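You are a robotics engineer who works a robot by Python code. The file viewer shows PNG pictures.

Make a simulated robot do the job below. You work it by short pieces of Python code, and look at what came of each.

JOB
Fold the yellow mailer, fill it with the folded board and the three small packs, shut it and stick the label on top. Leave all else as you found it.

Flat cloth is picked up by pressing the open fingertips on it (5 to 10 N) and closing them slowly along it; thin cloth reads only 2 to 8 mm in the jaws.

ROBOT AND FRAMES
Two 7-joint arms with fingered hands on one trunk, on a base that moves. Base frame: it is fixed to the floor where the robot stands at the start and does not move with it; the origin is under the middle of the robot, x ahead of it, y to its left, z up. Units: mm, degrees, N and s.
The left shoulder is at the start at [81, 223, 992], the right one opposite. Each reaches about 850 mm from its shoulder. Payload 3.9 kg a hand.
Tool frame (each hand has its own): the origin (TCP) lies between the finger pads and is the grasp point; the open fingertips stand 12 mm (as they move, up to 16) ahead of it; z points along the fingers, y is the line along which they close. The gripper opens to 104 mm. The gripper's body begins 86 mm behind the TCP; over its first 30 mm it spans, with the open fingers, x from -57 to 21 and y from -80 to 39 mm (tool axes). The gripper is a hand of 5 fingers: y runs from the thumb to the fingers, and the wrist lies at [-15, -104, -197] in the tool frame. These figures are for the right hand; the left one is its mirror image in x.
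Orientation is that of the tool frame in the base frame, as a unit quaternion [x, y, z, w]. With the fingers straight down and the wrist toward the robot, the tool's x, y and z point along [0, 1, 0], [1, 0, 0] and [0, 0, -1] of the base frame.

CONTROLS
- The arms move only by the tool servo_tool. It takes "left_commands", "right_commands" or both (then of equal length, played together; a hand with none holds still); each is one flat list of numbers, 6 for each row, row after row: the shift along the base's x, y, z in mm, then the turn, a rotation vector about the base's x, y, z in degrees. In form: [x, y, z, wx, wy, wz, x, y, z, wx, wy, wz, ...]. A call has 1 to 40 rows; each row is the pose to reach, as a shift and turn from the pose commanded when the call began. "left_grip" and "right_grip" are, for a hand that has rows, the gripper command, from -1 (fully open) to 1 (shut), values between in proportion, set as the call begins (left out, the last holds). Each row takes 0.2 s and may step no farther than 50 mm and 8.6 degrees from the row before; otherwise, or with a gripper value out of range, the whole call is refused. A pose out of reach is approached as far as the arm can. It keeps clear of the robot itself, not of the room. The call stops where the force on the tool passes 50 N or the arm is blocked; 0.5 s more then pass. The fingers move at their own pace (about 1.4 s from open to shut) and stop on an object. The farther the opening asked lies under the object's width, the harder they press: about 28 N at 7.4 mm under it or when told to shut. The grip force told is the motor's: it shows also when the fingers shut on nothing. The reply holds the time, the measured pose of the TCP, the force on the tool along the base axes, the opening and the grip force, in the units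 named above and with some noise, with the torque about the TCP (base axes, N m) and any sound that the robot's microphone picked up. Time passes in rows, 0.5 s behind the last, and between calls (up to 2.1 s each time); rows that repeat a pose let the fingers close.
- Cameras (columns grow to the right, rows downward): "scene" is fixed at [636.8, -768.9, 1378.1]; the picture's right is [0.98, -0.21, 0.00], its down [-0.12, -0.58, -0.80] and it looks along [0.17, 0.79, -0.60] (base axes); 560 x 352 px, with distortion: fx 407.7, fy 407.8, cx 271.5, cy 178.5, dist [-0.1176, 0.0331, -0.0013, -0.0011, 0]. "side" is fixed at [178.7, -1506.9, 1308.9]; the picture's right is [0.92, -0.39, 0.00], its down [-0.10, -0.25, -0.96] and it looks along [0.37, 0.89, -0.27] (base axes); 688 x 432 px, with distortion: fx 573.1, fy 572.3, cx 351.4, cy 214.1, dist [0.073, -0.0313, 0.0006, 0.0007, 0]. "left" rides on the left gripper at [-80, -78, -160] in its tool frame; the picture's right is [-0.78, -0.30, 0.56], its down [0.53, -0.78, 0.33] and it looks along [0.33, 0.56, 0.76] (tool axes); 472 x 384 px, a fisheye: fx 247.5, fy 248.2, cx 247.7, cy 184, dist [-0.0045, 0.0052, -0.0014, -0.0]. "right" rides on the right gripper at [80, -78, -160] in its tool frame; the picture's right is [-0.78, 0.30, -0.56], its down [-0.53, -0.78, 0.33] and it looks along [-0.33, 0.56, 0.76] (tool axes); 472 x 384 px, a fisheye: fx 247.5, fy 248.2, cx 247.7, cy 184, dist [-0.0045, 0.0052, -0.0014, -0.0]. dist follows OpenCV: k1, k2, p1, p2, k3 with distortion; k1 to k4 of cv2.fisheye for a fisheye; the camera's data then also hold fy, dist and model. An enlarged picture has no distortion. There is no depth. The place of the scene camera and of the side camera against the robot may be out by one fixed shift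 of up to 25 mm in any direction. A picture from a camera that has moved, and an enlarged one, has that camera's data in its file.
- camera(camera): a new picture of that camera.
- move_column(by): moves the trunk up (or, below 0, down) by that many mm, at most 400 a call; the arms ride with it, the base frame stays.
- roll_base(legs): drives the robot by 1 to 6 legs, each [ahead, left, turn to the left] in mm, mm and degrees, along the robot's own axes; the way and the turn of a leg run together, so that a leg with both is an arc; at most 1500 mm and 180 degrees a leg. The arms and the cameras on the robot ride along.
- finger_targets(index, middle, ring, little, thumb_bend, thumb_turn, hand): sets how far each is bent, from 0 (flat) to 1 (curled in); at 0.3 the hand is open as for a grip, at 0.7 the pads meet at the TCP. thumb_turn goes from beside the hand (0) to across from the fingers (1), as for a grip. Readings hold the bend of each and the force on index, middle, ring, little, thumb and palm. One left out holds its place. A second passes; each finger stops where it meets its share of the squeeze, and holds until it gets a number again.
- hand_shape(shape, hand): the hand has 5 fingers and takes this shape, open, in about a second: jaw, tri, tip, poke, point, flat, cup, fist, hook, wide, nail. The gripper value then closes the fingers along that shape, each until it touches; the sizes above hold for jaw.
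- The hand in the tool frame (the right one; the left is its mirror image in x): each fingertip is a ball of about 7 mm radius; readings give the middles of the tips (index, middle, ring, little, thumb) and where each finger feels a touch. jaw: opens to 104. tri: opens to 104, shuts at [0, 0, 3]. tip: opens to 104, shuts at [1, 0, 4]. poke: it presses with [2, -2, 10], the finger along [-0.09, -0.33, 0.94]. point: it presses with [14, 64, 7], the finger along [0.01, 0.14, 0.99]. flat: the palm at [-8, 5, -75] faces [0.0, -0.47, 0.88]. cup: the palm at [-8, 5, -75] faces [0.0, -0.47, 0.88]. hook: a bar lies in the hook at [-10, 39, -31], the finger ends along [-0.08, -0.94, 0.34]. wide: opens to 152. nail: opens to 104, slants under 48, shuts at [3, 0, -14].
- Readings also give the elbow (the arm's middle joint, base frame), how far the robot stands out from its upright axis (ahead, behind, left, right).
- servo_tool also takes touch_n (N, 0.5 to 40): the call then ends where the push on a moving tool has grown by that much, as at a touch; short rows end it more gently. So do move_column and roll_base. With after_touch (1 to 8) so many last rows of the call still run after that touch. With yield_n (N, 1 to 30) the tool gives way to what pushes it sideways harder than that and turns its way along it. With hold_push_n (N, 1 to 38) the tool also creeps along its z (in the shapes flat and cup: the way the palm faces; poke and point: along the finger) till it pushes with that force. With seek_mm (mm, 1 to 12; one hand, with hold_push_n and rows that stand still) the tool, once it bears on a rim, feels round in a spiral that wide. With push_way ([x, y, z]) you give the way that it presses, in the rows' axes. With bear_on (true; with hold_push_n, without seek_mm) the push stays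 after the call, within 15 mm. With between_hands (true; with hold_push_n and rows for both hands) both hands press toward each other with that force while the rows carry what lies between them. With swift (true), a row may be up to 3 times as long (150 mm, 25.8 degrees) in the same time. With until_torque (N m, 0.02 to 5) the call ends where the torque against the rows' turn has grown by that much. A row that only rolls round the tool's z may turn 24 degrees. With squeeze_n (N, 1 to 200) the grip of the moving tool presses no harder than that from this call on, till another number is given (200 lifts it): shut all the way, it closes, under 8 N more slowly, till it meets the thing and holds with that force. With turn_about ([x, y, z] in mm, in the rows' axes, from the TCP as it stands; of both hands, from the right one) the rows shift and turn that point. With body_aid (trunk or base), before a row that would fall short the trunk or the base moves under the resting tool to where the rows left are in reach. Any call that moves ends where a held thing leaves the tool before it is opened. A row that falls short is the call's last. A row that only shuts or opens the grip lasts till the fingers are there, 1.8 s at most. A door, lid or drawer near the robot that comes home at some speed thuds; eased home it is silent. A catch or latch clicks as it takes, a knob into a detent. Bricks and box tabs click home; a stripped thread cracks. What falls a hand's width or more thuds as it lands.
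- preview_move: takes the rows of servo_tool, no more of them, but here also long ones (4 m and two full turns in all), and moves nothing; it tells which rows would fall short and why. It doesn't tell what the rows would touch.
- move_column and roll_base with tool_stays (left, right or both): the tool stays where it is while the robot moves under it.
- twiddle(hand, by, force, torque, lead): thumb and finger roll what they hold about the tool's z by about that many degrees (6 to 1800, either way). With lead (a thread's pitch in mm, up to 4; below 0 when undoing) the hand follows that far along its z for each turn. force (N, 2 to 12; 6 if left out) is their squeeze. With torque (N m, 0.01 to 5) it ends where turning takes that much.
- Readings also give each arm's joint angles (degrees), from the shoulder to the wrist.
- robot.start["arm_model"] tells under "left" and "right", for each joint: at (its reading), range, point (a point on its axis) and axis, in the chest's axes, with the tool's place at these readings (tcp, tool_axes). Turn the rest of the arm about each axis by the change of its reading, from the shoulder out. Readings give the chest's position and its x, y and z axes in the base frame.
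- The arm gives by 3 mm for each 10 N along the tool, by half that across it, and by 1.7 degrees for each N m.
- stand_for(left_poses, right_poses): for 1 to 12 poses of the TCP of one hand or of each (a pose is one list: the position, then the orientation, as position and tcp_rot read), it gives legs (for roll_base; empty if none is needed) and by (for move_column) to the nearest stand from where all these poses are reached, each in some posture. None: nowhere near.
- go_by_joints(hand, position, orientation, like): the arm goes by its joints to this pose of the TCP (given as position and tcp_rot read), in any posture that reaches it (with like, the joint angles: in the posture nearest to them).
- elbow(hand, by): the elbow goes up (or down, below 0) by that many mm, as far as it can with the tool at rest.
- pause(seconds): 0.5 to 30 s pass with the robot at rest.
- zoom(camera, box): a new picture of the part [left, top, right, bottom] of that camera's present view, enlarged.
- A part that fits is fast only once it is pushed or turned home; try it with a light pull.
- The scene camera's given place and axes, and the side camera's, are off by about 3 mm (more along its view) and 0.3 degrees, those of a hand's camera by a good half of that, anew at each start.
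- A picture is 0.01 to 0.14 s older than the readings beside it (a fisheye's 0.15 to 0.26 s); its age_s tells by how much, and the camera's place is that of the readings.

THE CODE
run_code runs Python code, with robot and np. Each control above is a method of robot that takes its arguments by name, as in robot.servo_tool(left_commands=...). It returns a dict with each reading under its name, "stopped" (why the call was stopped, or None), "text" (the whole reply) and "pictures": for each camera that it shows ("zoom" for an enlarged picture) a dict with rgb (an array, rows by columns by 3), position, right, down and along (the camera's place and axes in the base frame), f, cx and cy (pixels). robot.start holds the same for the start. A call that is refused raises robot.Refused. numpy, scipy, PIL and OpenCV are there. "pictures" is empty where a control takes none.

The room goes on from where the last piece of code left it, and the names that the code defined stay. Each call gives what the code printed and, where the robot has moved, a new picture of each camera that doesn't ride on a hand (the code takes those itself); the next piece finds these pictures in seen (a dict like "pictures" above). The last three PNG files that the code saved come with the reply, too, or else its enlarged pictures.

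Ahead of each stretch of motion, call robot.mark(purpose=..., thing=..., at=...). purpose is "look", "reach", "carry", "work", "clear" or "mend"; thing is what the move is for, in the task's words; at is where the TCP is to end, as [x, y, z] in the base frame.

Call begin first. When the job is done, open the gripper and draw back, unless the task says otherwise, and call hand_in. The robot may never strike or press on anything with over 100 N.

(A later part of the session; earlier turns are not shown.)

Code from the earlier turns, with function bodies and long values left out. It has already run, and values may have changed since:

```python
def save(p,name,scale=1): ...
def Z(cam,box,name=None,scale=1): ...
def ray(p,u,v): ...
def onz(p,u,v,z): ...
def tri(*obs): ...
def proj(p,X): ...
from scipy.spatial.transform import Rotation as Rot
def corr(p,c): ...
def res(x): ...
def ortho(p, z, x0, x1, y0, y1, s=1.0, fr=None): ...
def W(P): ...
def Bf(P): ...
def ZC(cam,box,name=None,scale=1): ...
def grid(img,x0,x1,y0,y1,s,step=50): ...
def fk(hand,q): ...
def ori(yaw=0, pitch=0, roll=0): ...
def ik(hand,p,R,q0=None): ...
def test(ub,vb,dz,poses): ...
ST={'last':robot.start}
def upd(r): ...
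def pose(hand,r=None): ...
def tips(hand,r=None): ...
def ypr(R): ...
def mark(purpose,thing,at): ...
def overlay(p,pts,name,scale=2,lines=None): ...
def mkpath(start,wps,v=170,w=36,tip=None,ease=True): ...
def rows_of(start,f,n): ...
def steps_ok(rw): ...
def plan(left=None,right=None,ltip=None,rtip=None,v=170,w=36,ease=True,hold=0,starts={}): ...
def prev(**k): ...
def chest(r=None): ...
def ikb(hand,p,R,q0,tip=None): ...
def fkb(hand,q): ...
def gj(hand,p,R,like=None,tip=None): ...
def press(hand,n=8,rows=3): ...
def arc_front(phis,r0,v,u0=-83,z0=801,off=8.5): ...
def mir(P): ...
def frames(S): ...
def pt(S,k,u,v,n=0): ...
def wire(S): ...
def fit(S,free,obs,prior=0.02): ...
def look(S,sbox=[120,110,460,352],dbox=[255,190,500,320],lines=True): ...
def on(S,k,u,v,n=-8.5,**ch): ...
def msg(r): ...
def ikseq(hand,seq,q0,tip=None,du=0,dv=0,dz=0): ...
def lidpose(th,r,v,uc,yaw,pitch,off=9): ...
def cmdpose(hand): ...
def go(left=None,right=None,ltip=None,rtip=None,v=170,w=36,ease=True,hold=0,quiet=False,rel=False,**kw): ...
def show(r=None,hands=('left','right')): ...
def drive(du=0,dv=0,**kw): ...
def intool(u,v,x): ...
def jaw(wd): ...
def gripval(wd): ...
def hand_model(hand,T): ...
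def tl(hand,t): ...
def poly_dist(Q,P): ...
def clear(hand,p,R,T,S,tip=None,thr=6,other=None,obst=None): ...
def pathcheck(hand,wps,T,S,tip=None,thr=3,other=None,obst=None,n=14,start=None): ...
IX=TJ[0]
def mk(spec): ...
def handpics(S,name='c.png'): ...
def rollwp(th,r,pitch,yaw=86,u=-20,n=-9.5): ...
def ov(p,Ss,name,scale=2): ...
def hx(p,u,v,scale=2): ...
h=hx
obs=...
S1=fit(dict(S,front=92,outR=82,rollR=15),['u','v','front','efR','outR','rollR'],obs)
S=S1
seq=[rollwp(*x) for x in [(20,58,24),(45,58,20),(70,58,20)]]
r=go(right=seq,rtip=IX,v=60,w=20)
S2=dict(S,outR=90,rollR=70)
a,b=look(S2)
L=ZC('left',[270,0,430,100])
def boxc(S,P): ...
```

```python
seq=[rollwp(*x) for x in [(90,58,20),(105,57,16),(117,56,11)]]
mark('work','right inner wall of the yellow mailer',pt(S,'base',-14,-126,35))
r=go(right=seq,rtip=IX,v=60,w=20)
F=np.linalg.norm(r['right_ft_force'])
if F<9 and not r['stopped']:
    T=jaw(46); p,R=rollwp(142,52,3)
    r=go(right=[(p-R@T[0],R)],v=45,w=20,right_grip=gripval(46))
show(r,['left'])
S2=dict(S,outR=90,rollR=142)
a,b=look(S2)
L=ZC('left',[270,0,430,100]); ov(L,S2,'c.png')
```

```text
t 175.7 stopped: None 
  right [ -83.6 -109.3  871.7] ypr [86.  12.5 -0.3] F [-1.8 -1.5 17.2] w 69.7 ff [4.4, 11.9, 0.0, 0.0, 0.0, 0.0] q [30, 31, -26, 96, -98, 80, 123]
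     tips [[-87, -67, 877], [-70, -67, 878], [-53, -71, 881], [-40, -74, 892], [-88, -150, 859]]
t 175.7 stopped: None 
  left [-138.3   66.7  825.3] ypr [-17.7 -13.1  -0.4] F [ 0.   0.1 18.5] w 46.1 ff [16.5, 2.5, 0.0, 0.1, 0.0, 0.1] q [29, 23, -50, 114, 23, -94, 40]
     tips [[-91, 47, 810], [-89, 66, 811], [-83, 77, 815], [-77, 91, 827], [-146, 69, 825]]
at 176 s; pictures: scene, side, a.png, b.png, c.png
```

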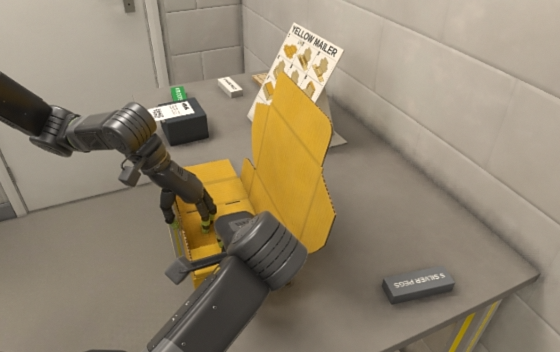

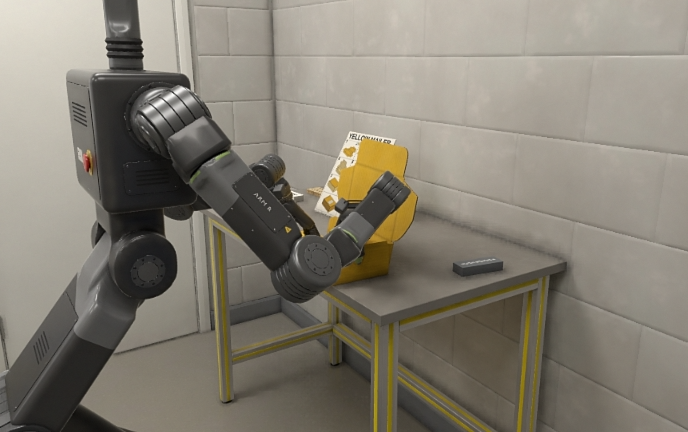

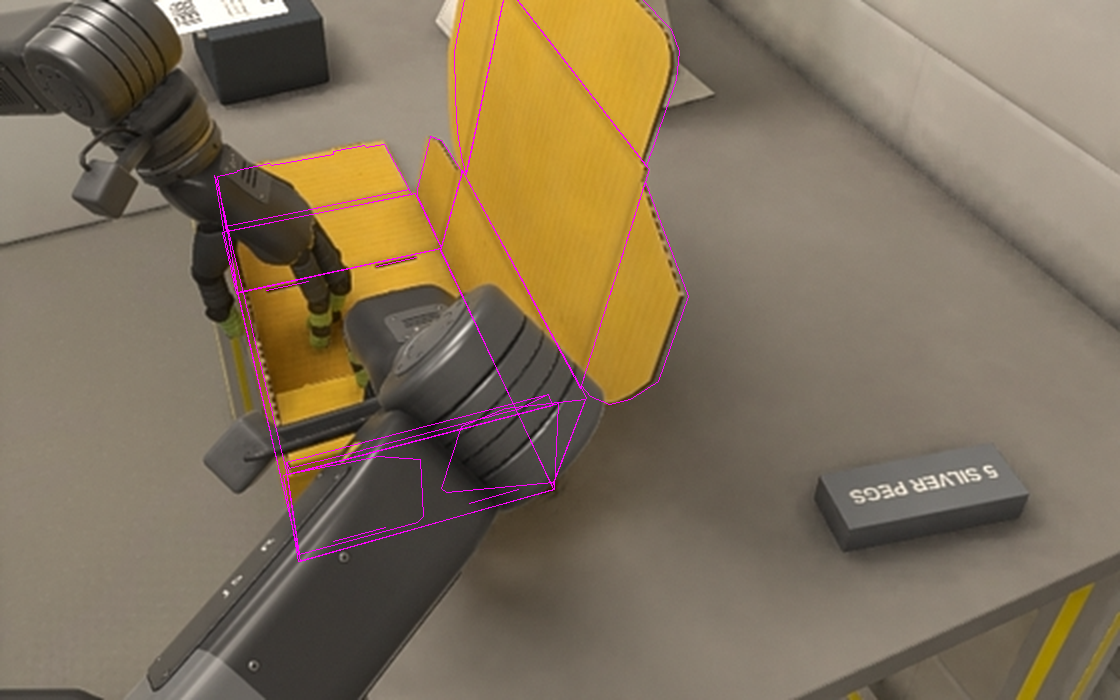

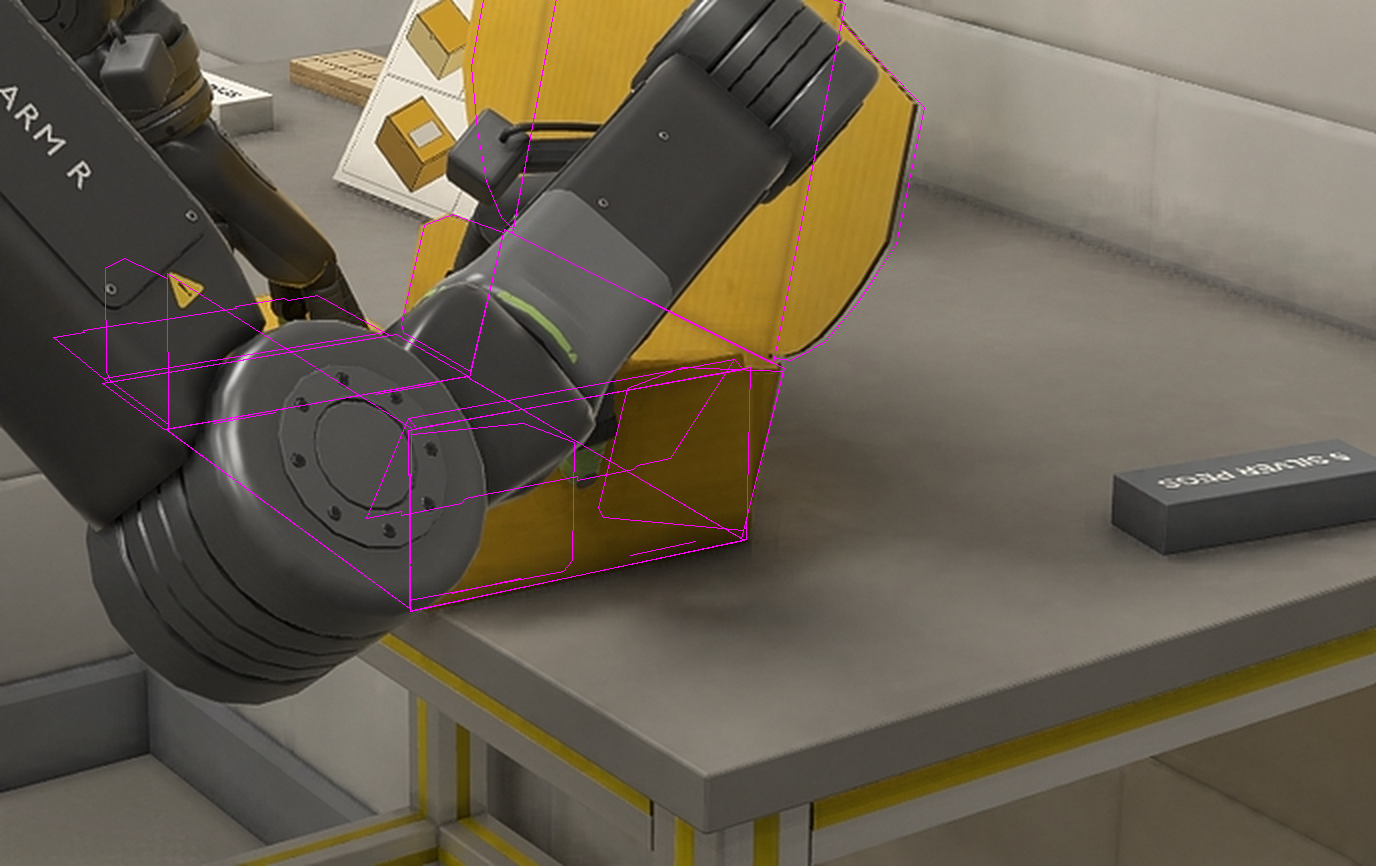

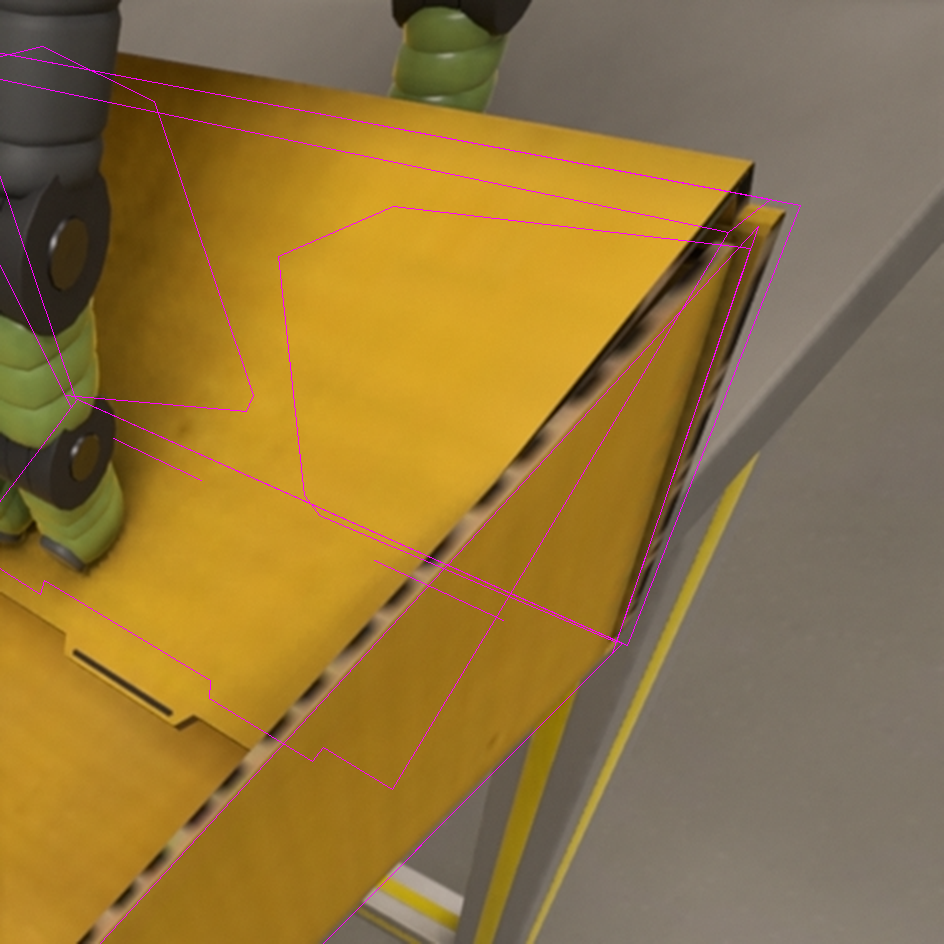

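```python
L=ZC('left',[360,0,430,70],'a.png',2)
b=ZC('side',[335,225,410,285],'b.png',2)
L2,R2=handpics(None)
print(ST['last']['text'])
```

```text
time: 175.7
left_position: [594.4, -156.6, 825.3]
left_tcp_rot: [0.743, 0.659, -0.078, -0.083]
left_ft_force: [0.0, 0.1, 18.5]
left_still pressing with: 18
left_ft_torque: [-0.2, -0.99, 0.03]
left_width: 46.1
left_grip_force: 10.1
left_shape: fingers
left_bend: [0.35, 0.38, 0.37, 0.4, 0.69, 1.0]
left_finger forces: [16.5, 2.5, 0.0, 0.1, 0.0, 0.1]
left_fingertips: [[-4.4, 52.8, 3.0], [14.1, 48.9, 3.6], [26.8, 50.2, -1.2], [41.9, 48.9, -13.7], [-0.4, -7.5, 2.5]]
left_touch: [[-8.3, 58.1, 8.8], [9.7, 50.2, 10.4], -, -, -]
left_joint angles: [29.3, 22.6, -50.4, 114.5, 23.0, -93.8, 39.5]
left_elbow: [350.0, 76.7, 940.1]
right_position: [681.3, -319.2, 871.7]
right_tcp_rot: [-0.06, 0.992, 0.109, -0.004]
right_ft_force: [-1.5, -1.8, 17.2]
right_ft_torque: [0.78, -0.01, 0.07]
right_width: 69.7
right_grip_force: 0.1
right_shape: jaw
right_bend: [0.44, 0.42, 0.44, 0.44, 0.44, 0.99]
right_finger forces: [4.4, 11.9, 0.0, 0.0, 0.0, 0.0]
right_fingertips: [[6.2, 42.3, 4.4], [-10.5, 43.6, 3.3], [-27.7, 41.4, 0.0], [-41.6, 41.9, -11.1], [1.3, -42.5, 3.6]]
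right_touch: [[8.5, 40.6, 8.5], [-10.0, 43.9, 11.4], -, -, -]
right_joint angles: [29.7, 30.6, -26.5, 95.5, -98.3, 80.0, 123.4]
right_elbow: [476.2, -627.8, 963.2]
right joints allow a turn about the tool's z of: [60.0, -350.0]
trunk travel left (down, up): [-322.0, 69.0]
robot x, y, heading: [242.0, -281.9, 10.3]
stands out: [490.0, 356.0, 408.0, 460.0]
chest position: [213.7, -287.5, 1207.1]
chest axes: [[0.983, 0.1831, -0.016], [-0.1831, 0.9831, 0.0004], [0.0158, 0.0025, 0.9999]]
at 176 s; pictures: a.png, b.png, c.png
```

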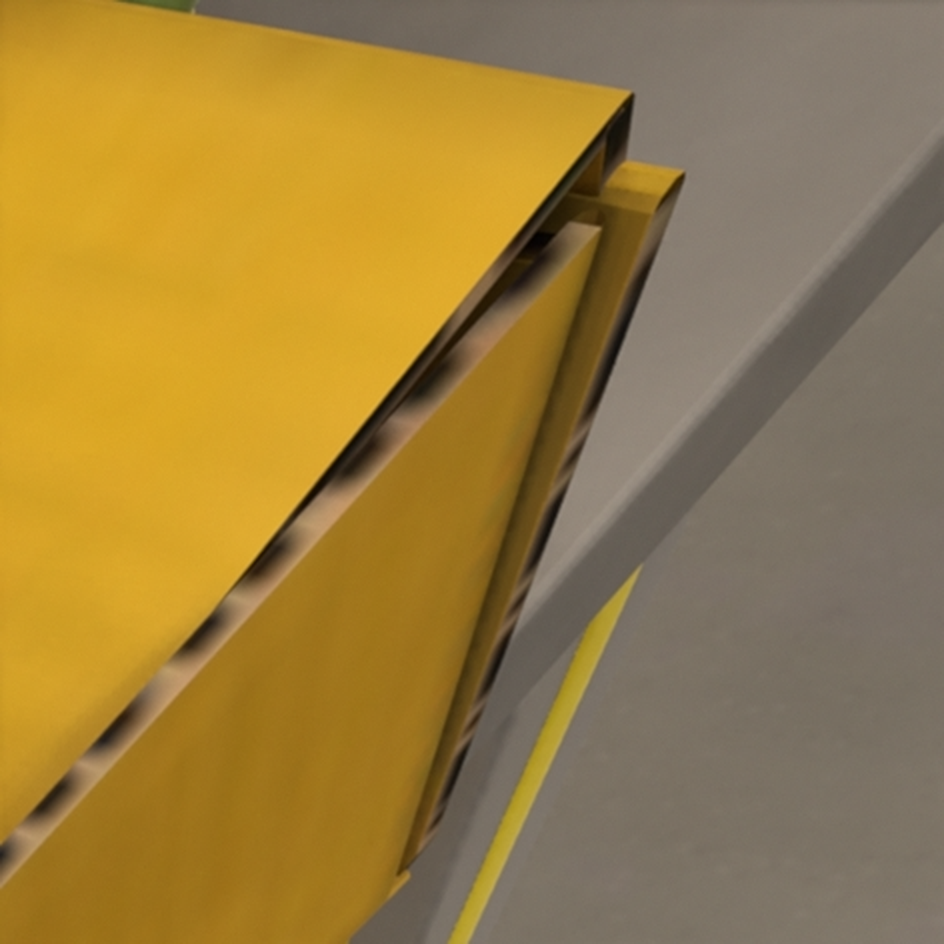

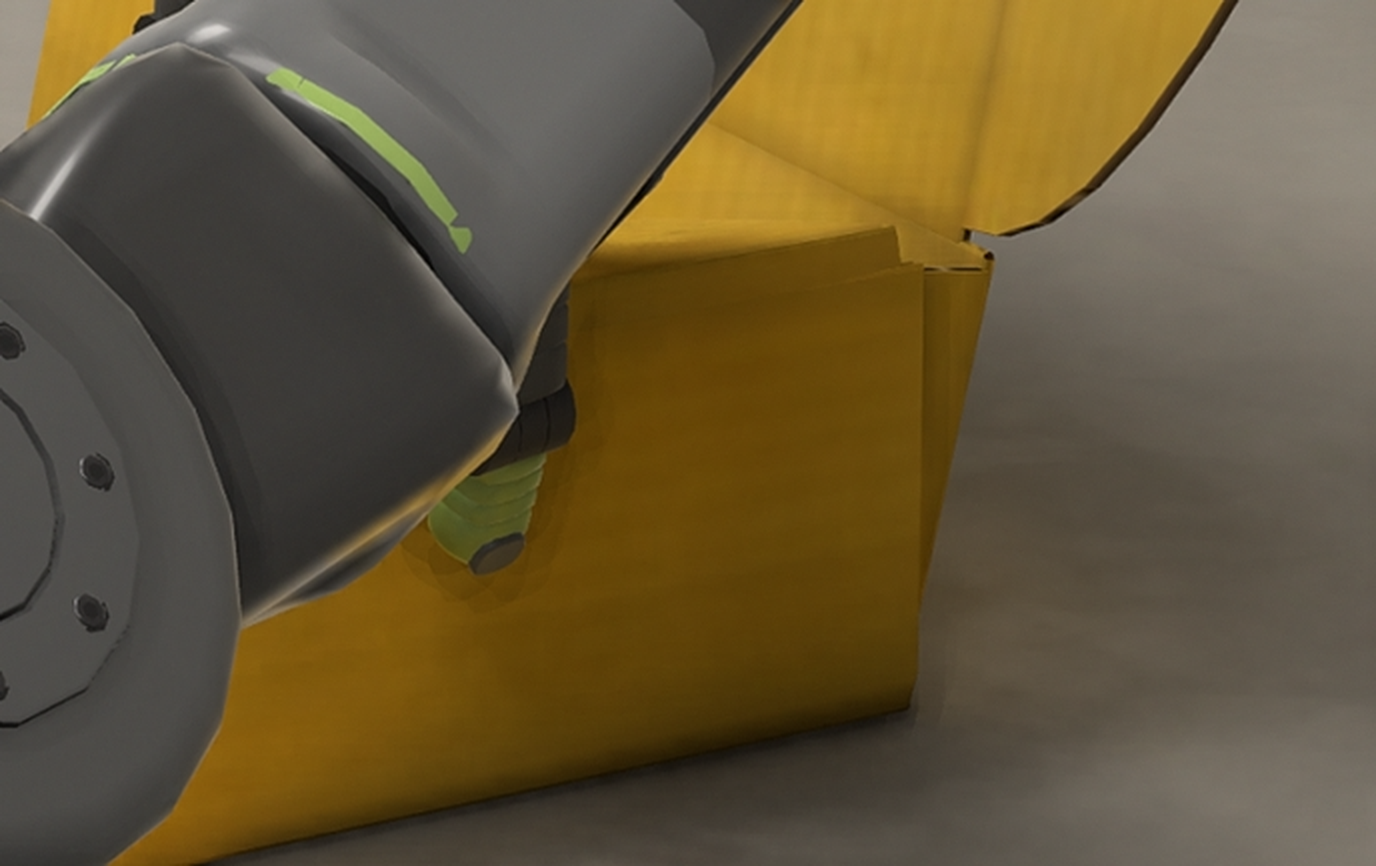

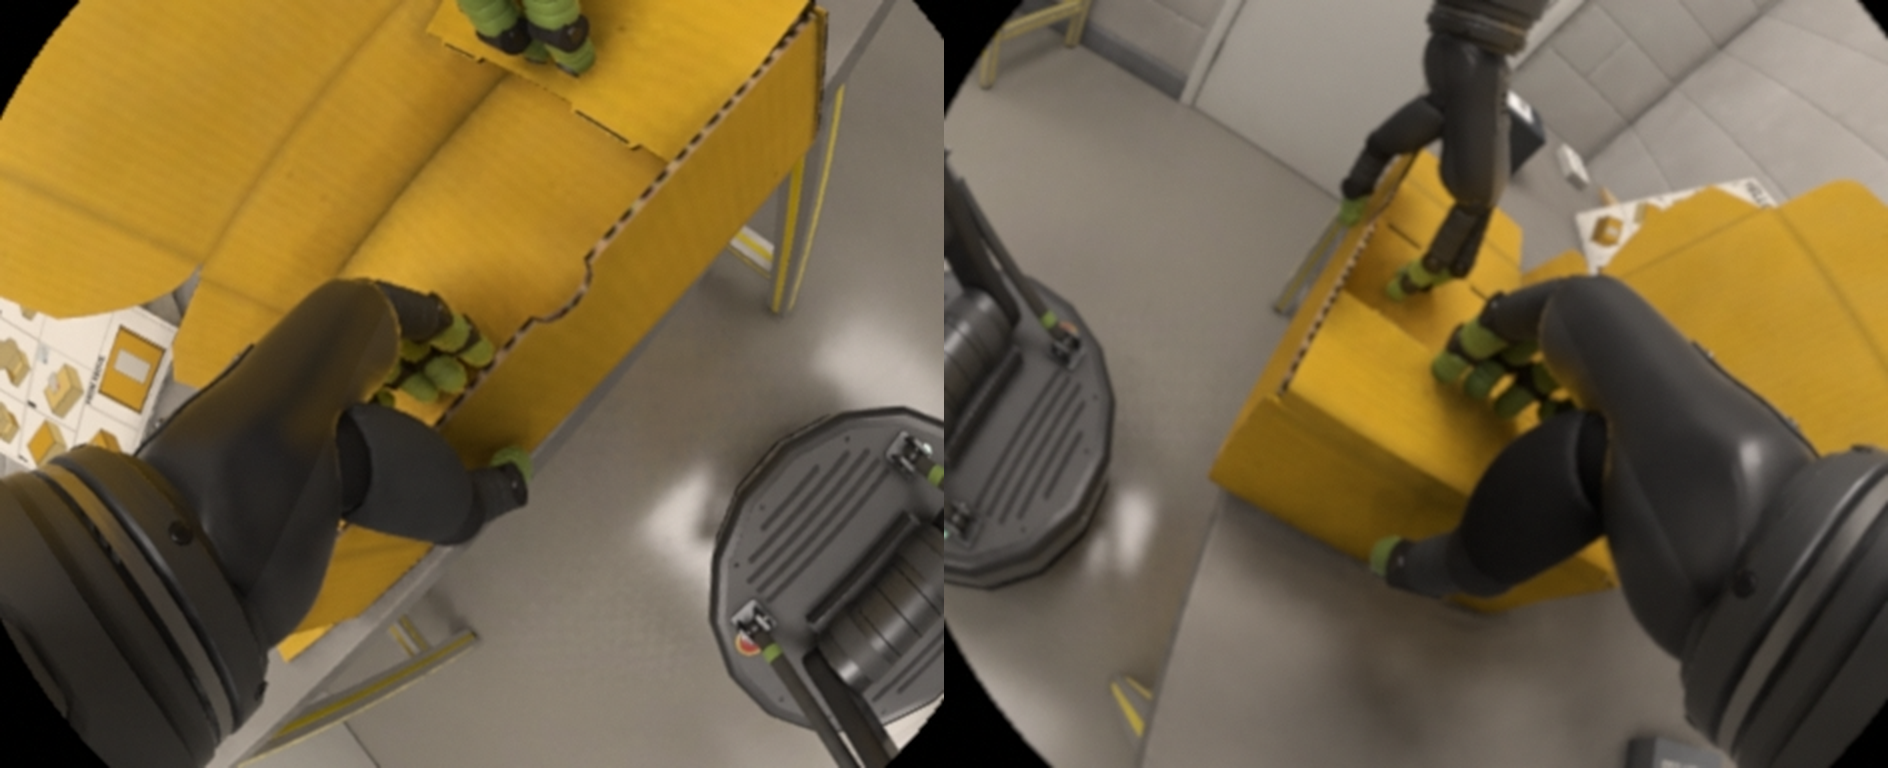

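```python
R=ZC('right',[140,130,215,215],'a.png',2)
a=ZC('scene',[185,225,245,285],'b.png',2)
b=ZC('side',[290,110,430,290]); 
ov(b,dict(S,outR=90,rollR=105),'c.png')
```

```text
at 176 s; pictures: a.png, b.png, c.png
```

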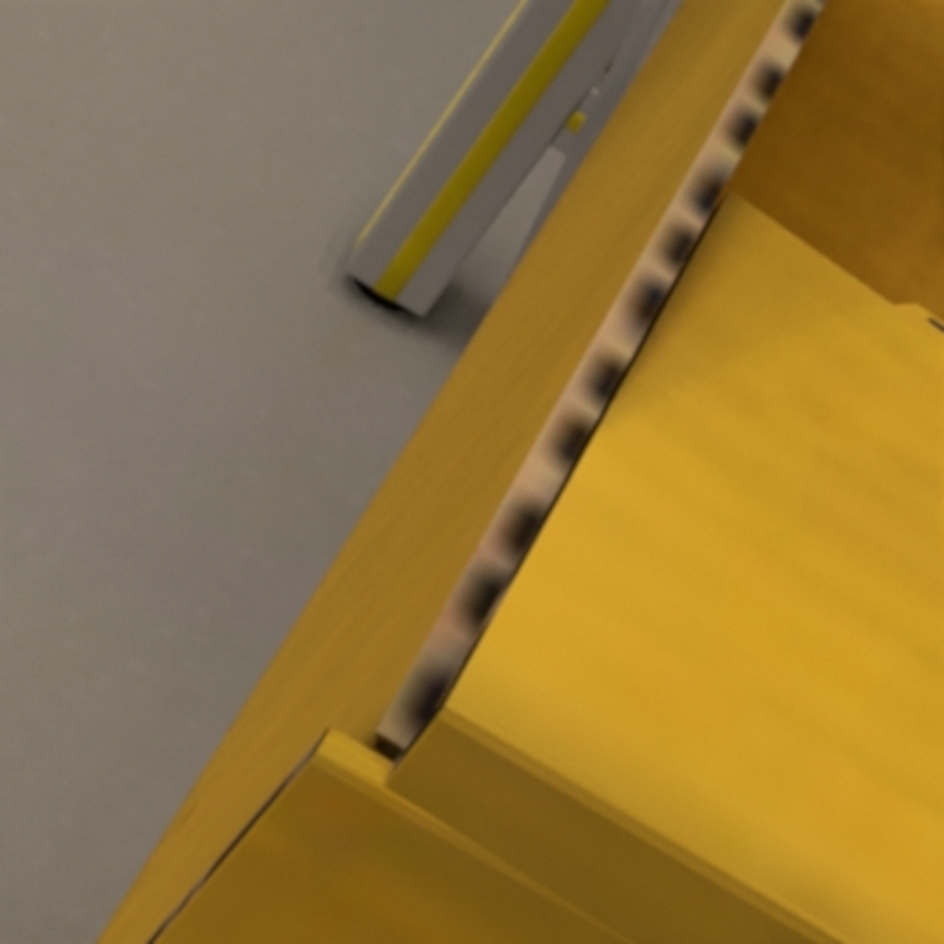

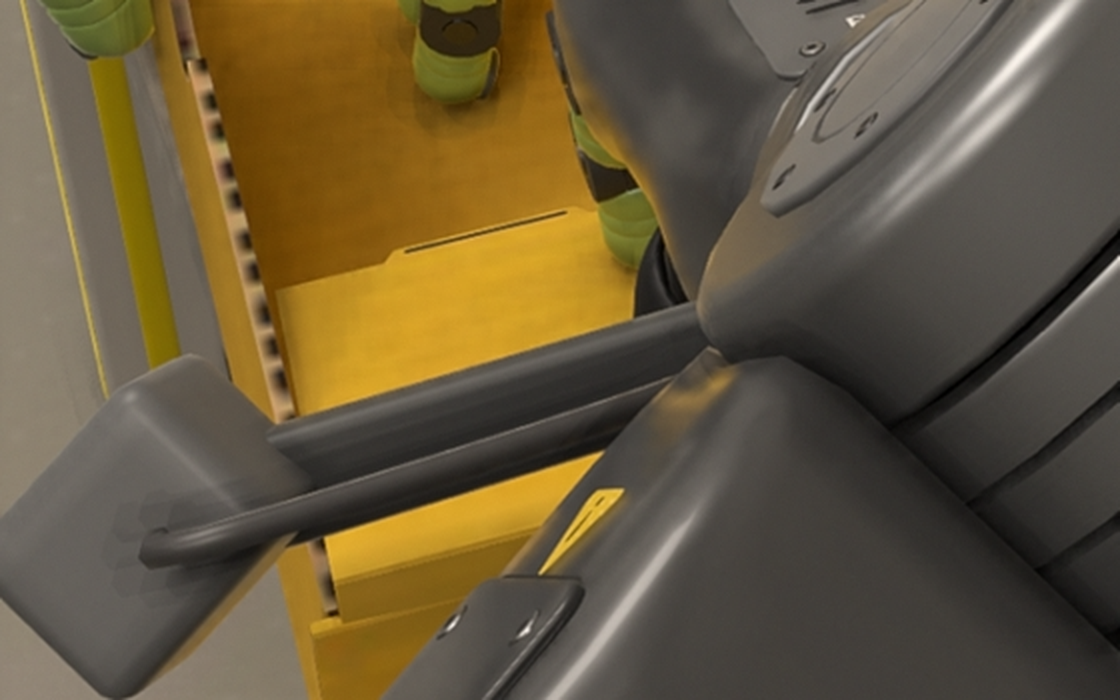

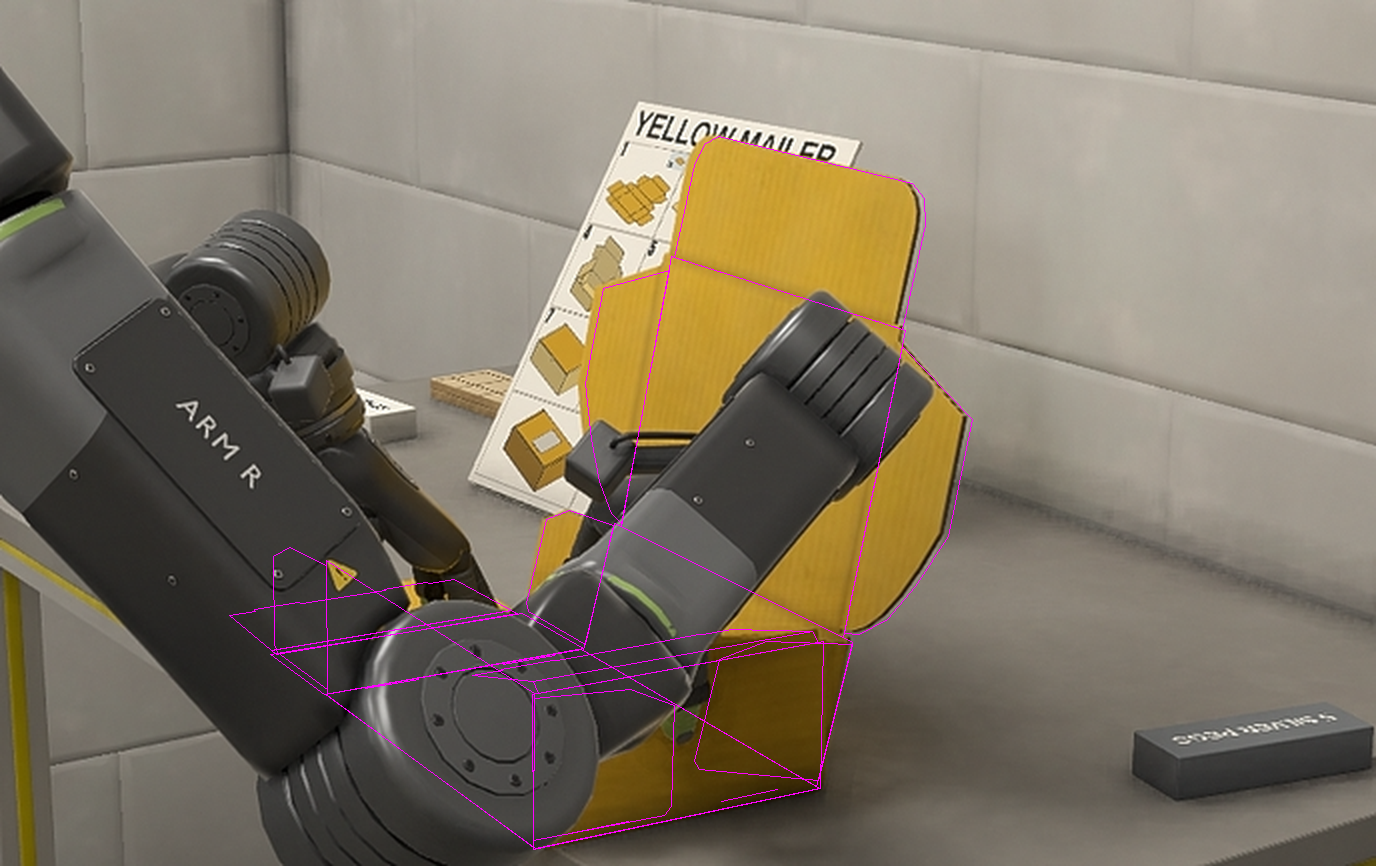

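```python
S=dict(S,back=76,lid=3,outR=90,rollR=105,front=91.5)
def earpose(bk,e,d=62,hh=48,rho=25,pt_=10,dy=0):
    s=dict(S,back=bk,ebL=e); Re,te=frames(s)['ebL']
    U,V,N=Re.T
    z=-U*np.cos(np.radians(rho))-V*np.sin(np.radians(rho)); y=-N; x=np.cross(y,z)
    R=np.c_[x,y,z]; R=R@Rot.from_euler('x',-pt_,degrees=True).as_matrix()
    R=Rot.from_rotvec(U*np.radians(dy)).as_matrix()@R
    return pt(s,'ebL',81.5+hh,125.5+d,0),R,s
OR=('right',)+pose('right')+(jaw(69),)
q0=ST['last']['left_joint angles']
for rho in (10,25):
    seq=[]
    for bk,e,d,wd in ((76,0,105,40),(76,0,62,40),(76,30,62,10),(76,60,62,3),(76,75,62,3),(89,75,62,3)):
        p,R,s=earpose(bk,e,d,rho=rho); seq.append((p,R))
        print(rho,bk,e,np.round(ypr(R)),clear('left',p,R,jaw(wd),s,thr=8,other=OR))
    ikseq('left',seq,q0)
print(robot.start['arm_model']['left'])
```

```text
10 76 0 [ -2.  -4. -10.] 
10 76 0 [ -2.  -4. -10.] wL/palm -2
10 76 30 [27. -2. -3.] ebL/thumb2 3, wL/index1 6
10 76 60 [56.  3.  2.] ebL/thumb2 -1
10 76 75 [71.  6.  4.] lid/cam 3, ebL/thumb2 -1
10 89 75 [71. 10. -9.] lid/cam 3, ebL/thumb2 -1
   [ 48. 219. 848.] [ 41.  34. -39.  87.  41. -68.  32.] err 0.0 mg 47 [-307.  408. 1004.]
   [ 45. 176. 848.] [ 48.  35. -53.  88.  41. -65.  44.] err 0.0 mg 50 [-285.  408. 1027.]
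   [ 15. 170. 855.] [ 56.  33. -70.  96.  27. -87.  86.] err 0.0 mg 27 [-258.  394. 1049.]
   [ -9. 149. 861.] [  83.   19. -107.   88.   53.  -98.  131.] err 0.0 mg 17 [-185.  321. 1158.]
   [-16. 134. 862.] [  88.    9. -116.   78.   68. -101.  143.] err 0.0 mg 14 [-172.  265. 1179.]
   [-28. 135. 850.] [  80.   13. -110.   89.   52. -106.  157.] err 0.0 mg 8 [-181.  290. 1142.]
25 76 0 [  2.  -5. -24.] 
25 76 0 [  2.  -5. -24.] 
25 76 30 [ 31.  -3. -17.] ebL/thumb2 3
25 76 60 [ 58.   3. -13.] ebL/thumb2 -1
25 76 75 [ 72.   6. -11.] ebL/thumb2 -1
25 89 75 [ 71.  10. -24.] ebL/thumb2 -1
   [ 48. 219. 848.] [ 38.  38. -37.  84.  55. -58.  33.] err 0.0 mg 56 [-322.  425. 1005.]
   [ 45. 176. 848.] [ 45.  39. -50.  86.  53. -54.  44.] err 0.0 mg 57 [-304.  427. 1025.]
   [ 15. 170. 855.] [ 40.  34. -51. 102.  20. -80.  85.] err 0.0 mg 35 [-311.  404.  997.]
   [ -9. 149. 861.] [  31.    9.  -39.   99.  -16. -108.   91.] err 0.0 mg 7 [-323.  274.  932.]
   [-16. 134. 862.] [  25.  -11.  -25.   90.  -46. -108.   86.] err 0.0 mg 7 [-350.  162.  923.]
   [-28. 135. 850.] [ 16.  -7. -30.  97. -50. -99.  98.] err 0.0 mg 15 [-395.  183.  899.]
{'at': [95.93, 14.72, -39.06, 89.63, 40.06, -115.21, 42.24], 'range': [[-66.0, 170.0], [-23.0, 147.0], [-147.0, 147.0], [2.0, 144.0], [-164.0, 164.0], [-115.0, 115.0], [-172.0, 172.0]], 'point': [[38.0, 154.8, 0.1], [38.0, 224.3, 0.0], [132.6, 249.2, 10.0], [354.7, 295.3, 49.0], [382.0, 241.7, 127.4], [399.2, 116.9, 290.0], [442.3, 116.9, 255.7]], 'axis': [[-0.0003, -1.0, 0.0012], [-0.1052, 0.0012, 0.9944], [-0.9619, -0.2539, -0.1015], [0.2623, -0.7517, -0.605], [-0.0836, 0.6069, -0.7903], [-0.418, -0.7413, -0.5251], [-0.7829, 0.0007, 0.6222]], 'slides': [False, False, False, False, False, False, False], 'tcp': [549.8, 101.7, 125.2], 'tool_axes':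 [[-0.0004, 1.0, -0.0016], [0.968, 0.0007, 0.2508], [0.2508, -0.0014, -0.968]]}
at 176 s; pictures: none, as the robot has not moved
```

```python
p0,R0_=pose('left')
pe,Re,_=earpose(76,0,62,rho=25)
A=[(p0+[1,3,35],R0_),((-132,95,905),ori(-14,-10,-8)),((-60,185,925),ori(-6,-7,-18))]
Bw=[(pe-Re[:,2]*62+[-8,6,0],Re),(pe-Re[:,2]*30,Re),(pe,Re)]
pathcheck('left',A,jaw(88),S,other=OR,n=16)
pathcheck('left',Bw,jaw(28),S,other=OR,n=16,thr=6,start=A[-1])
C=[earpose(76,e,62,rho=25,dy=dy)[:2] for e,dy in((20,0),(40,-2),(58,-6))]
D=[earpose(bk,58,62,rho=25,dy=-6)[:2] for bk in(82,89)]
print([np.round(w[0]) for w in A+Bw+C+D])
prev(left=A+Bw+C+D)
```

```text
left path: clear
left path: clear
[array([-137.,   70.,  860.]), array([-132,   95,  905]), array([-60, 185, 925]), array([ 42., 208., 904.]), array([ 48., 188., 875.]), array([ 45., 176., 848.]), array([ 25., 174., 853.]), array([  6., 164., 857.]), array([ -8., 151., 860.]), array([-14., 151., 856.]), array([-20., 151., 850.])]
22 rows: every row is in reach
left fingertips at the last pose, as now bent (base frame): [[723.0, -7.0, 844.0], [707.0, -2.0, 836.0], [696.0, 5.0, 834.0], [677.0, 12.0, 840.0], [691.0, -59.0, 837.0]]
at 176 s; pictures: scene, side
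```

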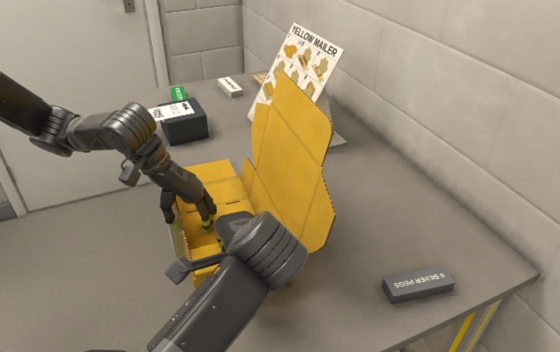

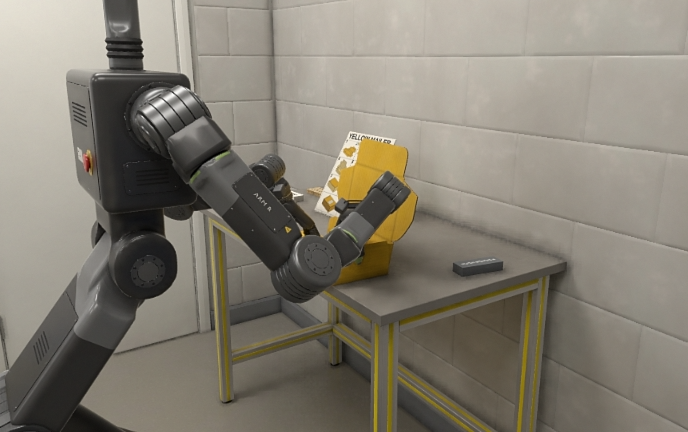

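```python
mark('reach','left back ear of the yellow mailer',pe)
r=go(left=A[:2],v=150,rel=True,left_grip=gripval(86))
r=go(left=A[2:]+Bw[:1],v=170,left_grip=gripval(28))
show(r,['right'])
a,b=look(S,sbox=[120,70,400,320])
L2,R2=handpics(S)
```

```text
t 178.0 stopped: None 
  left [-131.9   94.5  895.9] ypr [-14.2 -12.7  -7.5] F [-0.2 -0.1 -0.7] w 88.4 ff [0.1, 0.1, 0.0, 0.1, 0.0, 0.0] q [31, 26, -38, 122, 35, -100, 41]
     tips [[-86, 75, 881], [-83, 91, 879], [-77, 107, 881], [-69, 123, 895], [-181, 107, 904]]
t 180.3 stopped: None 
  left [ 41.7 206.8 903.4] ypr [  2.5  -5.4 -24.6] F [-0.1 -0.7  1. ] w 27.7 ff [0.0, 0.1, 0.1, 0.0, 0.0, 0.0] q [34, 29, -19, 92, 46, -76, 30]
     tips [[63, 199, 901], [61, 215, 894], [63, 232, 890], [64, 250, 895], [19, 206, 902]]
t 180.3 stopped: None 
  right [ -82.8 -106.6  872.6] ypr [86.5 12.8 -0.2] F [-3.2  3.2 19.6] w 69.2 ff [0.3, 18.3, 0.0, 0.0, 0.0, 0.0] q [30, 31, -26, 96, -98, 80, 123]
     tips [[-87, -65, 878], [-69, -66, 878], [-53, -68, 882], [-39, -71, 893], [-86, -147, 860]]
at 180 s; pictures: scene, side, a.png, b.png, c.png
```

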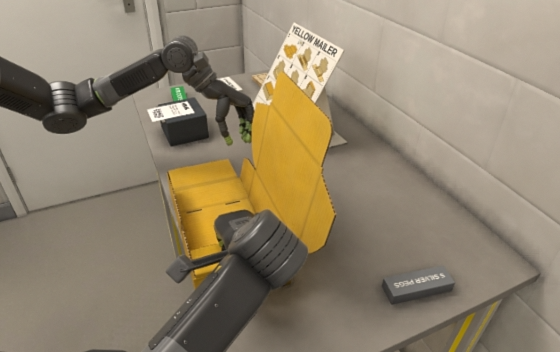

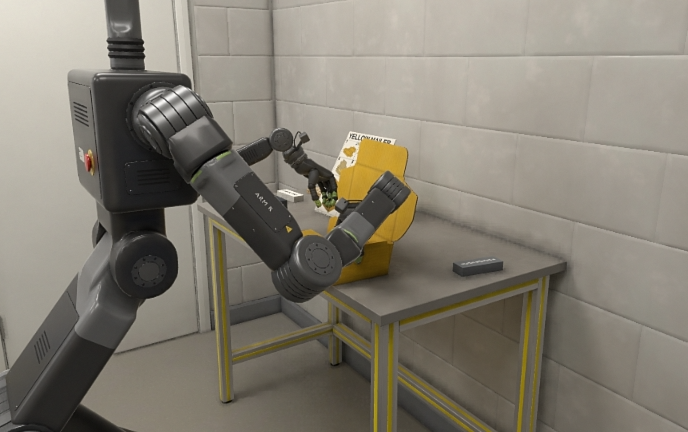

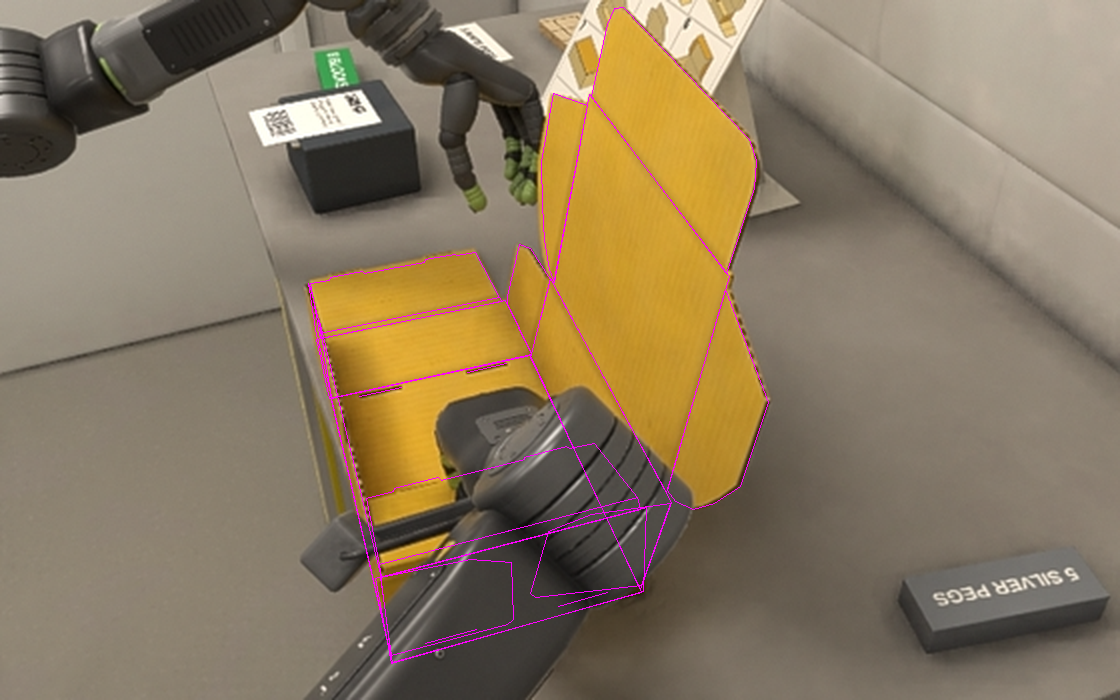

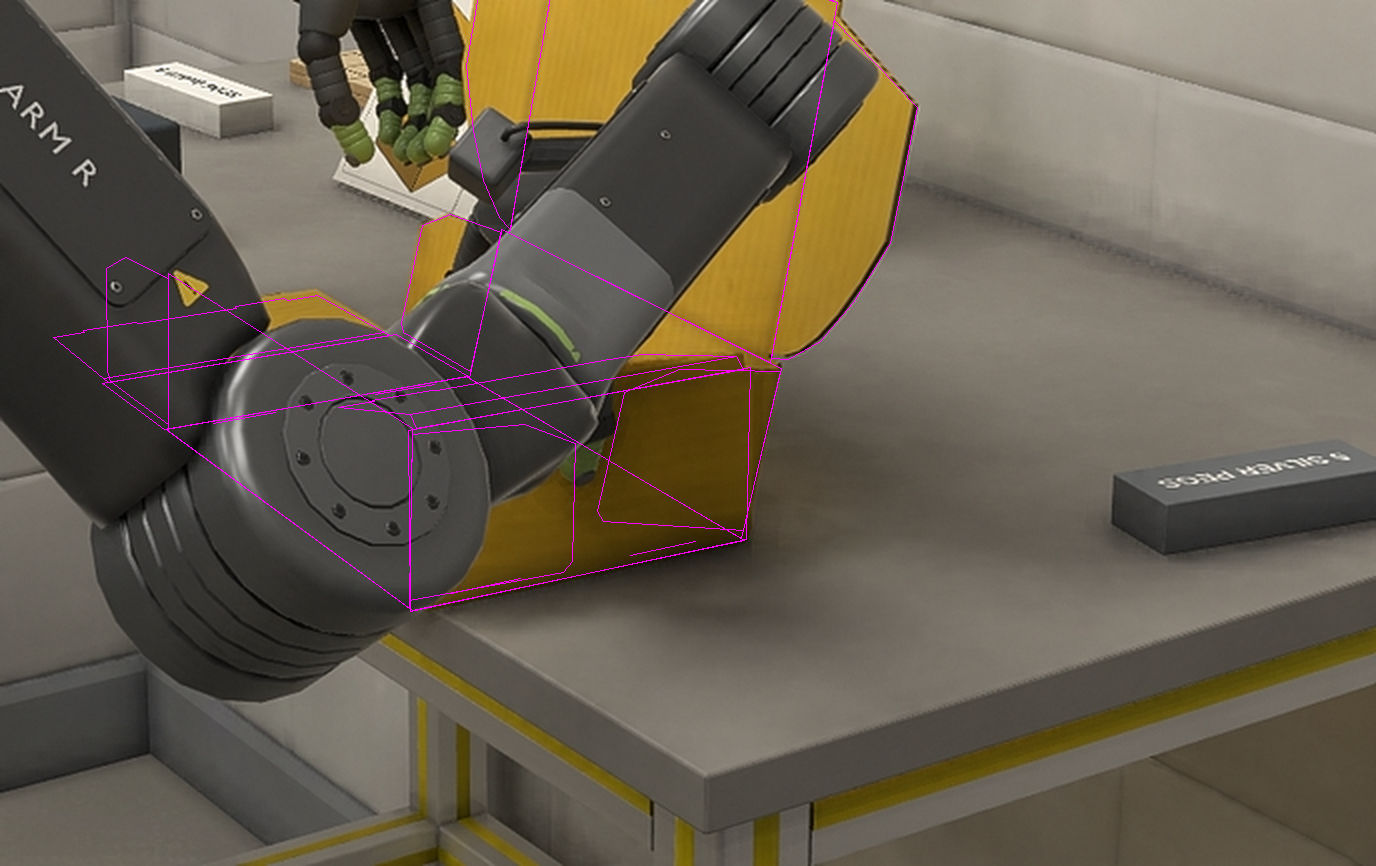

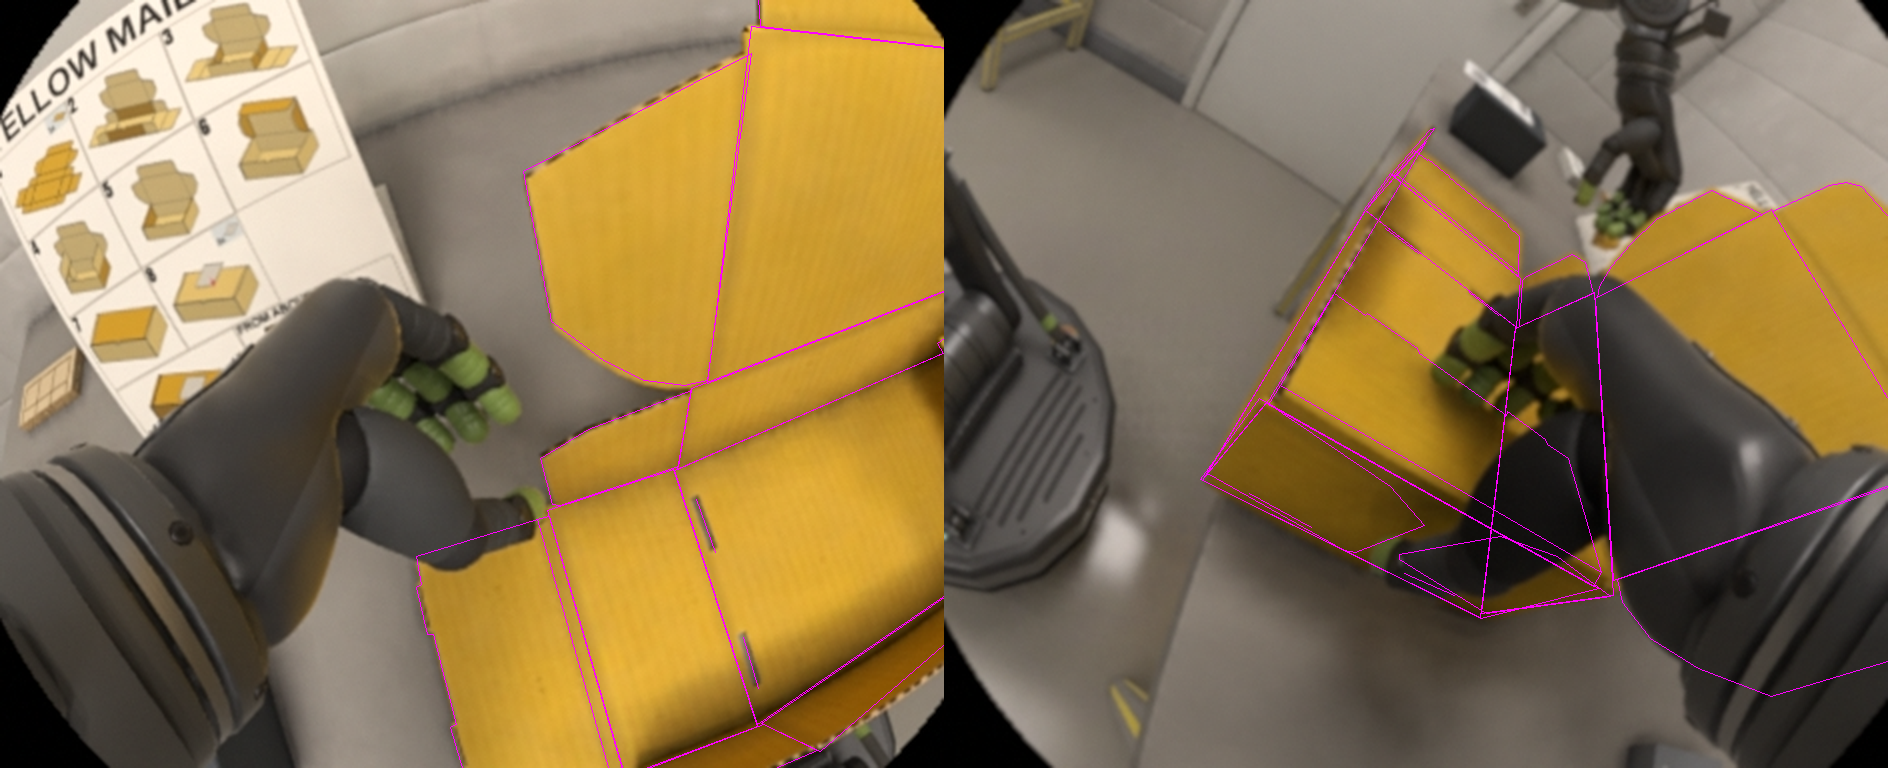

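```python
r=go(left=Bw[1:],v=110)
mark('work','left back ear of the yellow mailer: turn it in and hold it',C[-1][0])
r=go(left=C,v=70,w=34,left_grip=gripval(16))
r=upd(robot.servo_tool(left_commands=[0]*6,left_grip=1,squeeze_n=26)); show(r)
S=dict(S,ebL=58)
a,b=look(S,sbox=[120,70,400,320])
L2,R2=handpics(S)
```

```text
t 181.7 stopped: None 
  left [ 45.6 176.5 846. ] ypr [  2.5  -5.6 -24. ] F [-0.1  0.1  0.1] w 27.7 ff [0.1, 0.1, 0.0, 0.1, 0.0, 0.0] q [32, 25, -23, 87, 41, -69, 29]
     tips [[67, 169, 844], [65, 185, 836], [67, 201, 833], [68, 220, 838], [23, 175, 845]]
t 184.0 stopped: None 
  left [ -6.5 150.4 861.5] ypr [ 50.8   1.4 -14. ] F [0.2 1.1 0.4] w 16.3 ff [0.1, 0.9, 0.1, 0.0, 0.0, 0.0] q [26, 9, -32, 103, -16, -101, 81]
     tips [[9, 159, 859], [-3, 168, 856], [-17, 179, 856], [-30, 193, 864], [-16, 138, 858]]
t 185.9 stopped: None 
  left [ -6.2 150.9 860.3] ypr [ 50.8   1.2 -14.2] F [ 0.6  0.7 -0.1] w 6.5 ff [14.0, 5.1, 0.0, 0.1, 17.9, 0.0] q [25, 9, -32, 103, -16, -101, 81]
     tips [[6, 156, 858], [-5, 167, 855], [-21, 175, 854], [-35, 187, 861], [-5, 150, 861]]
  right [ -81.3 -106.9  871.6] ypr [86.5 12.8 -0.2] F [-2.9  2.7 17.8] w 68.1 ff [0.0, 18.0, 0.0, 0.0, 0.0, 0.0] q [30, 31, -27, 96, -98, 80, 123]
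     tips [[-85, -65, 877], [-68, -67, 877], [-51, -68, 881], [-37, -71, 892], [-85, -147, 859]]
at 186 s; pictures: scene, side, a.png, b.png, c.png
```

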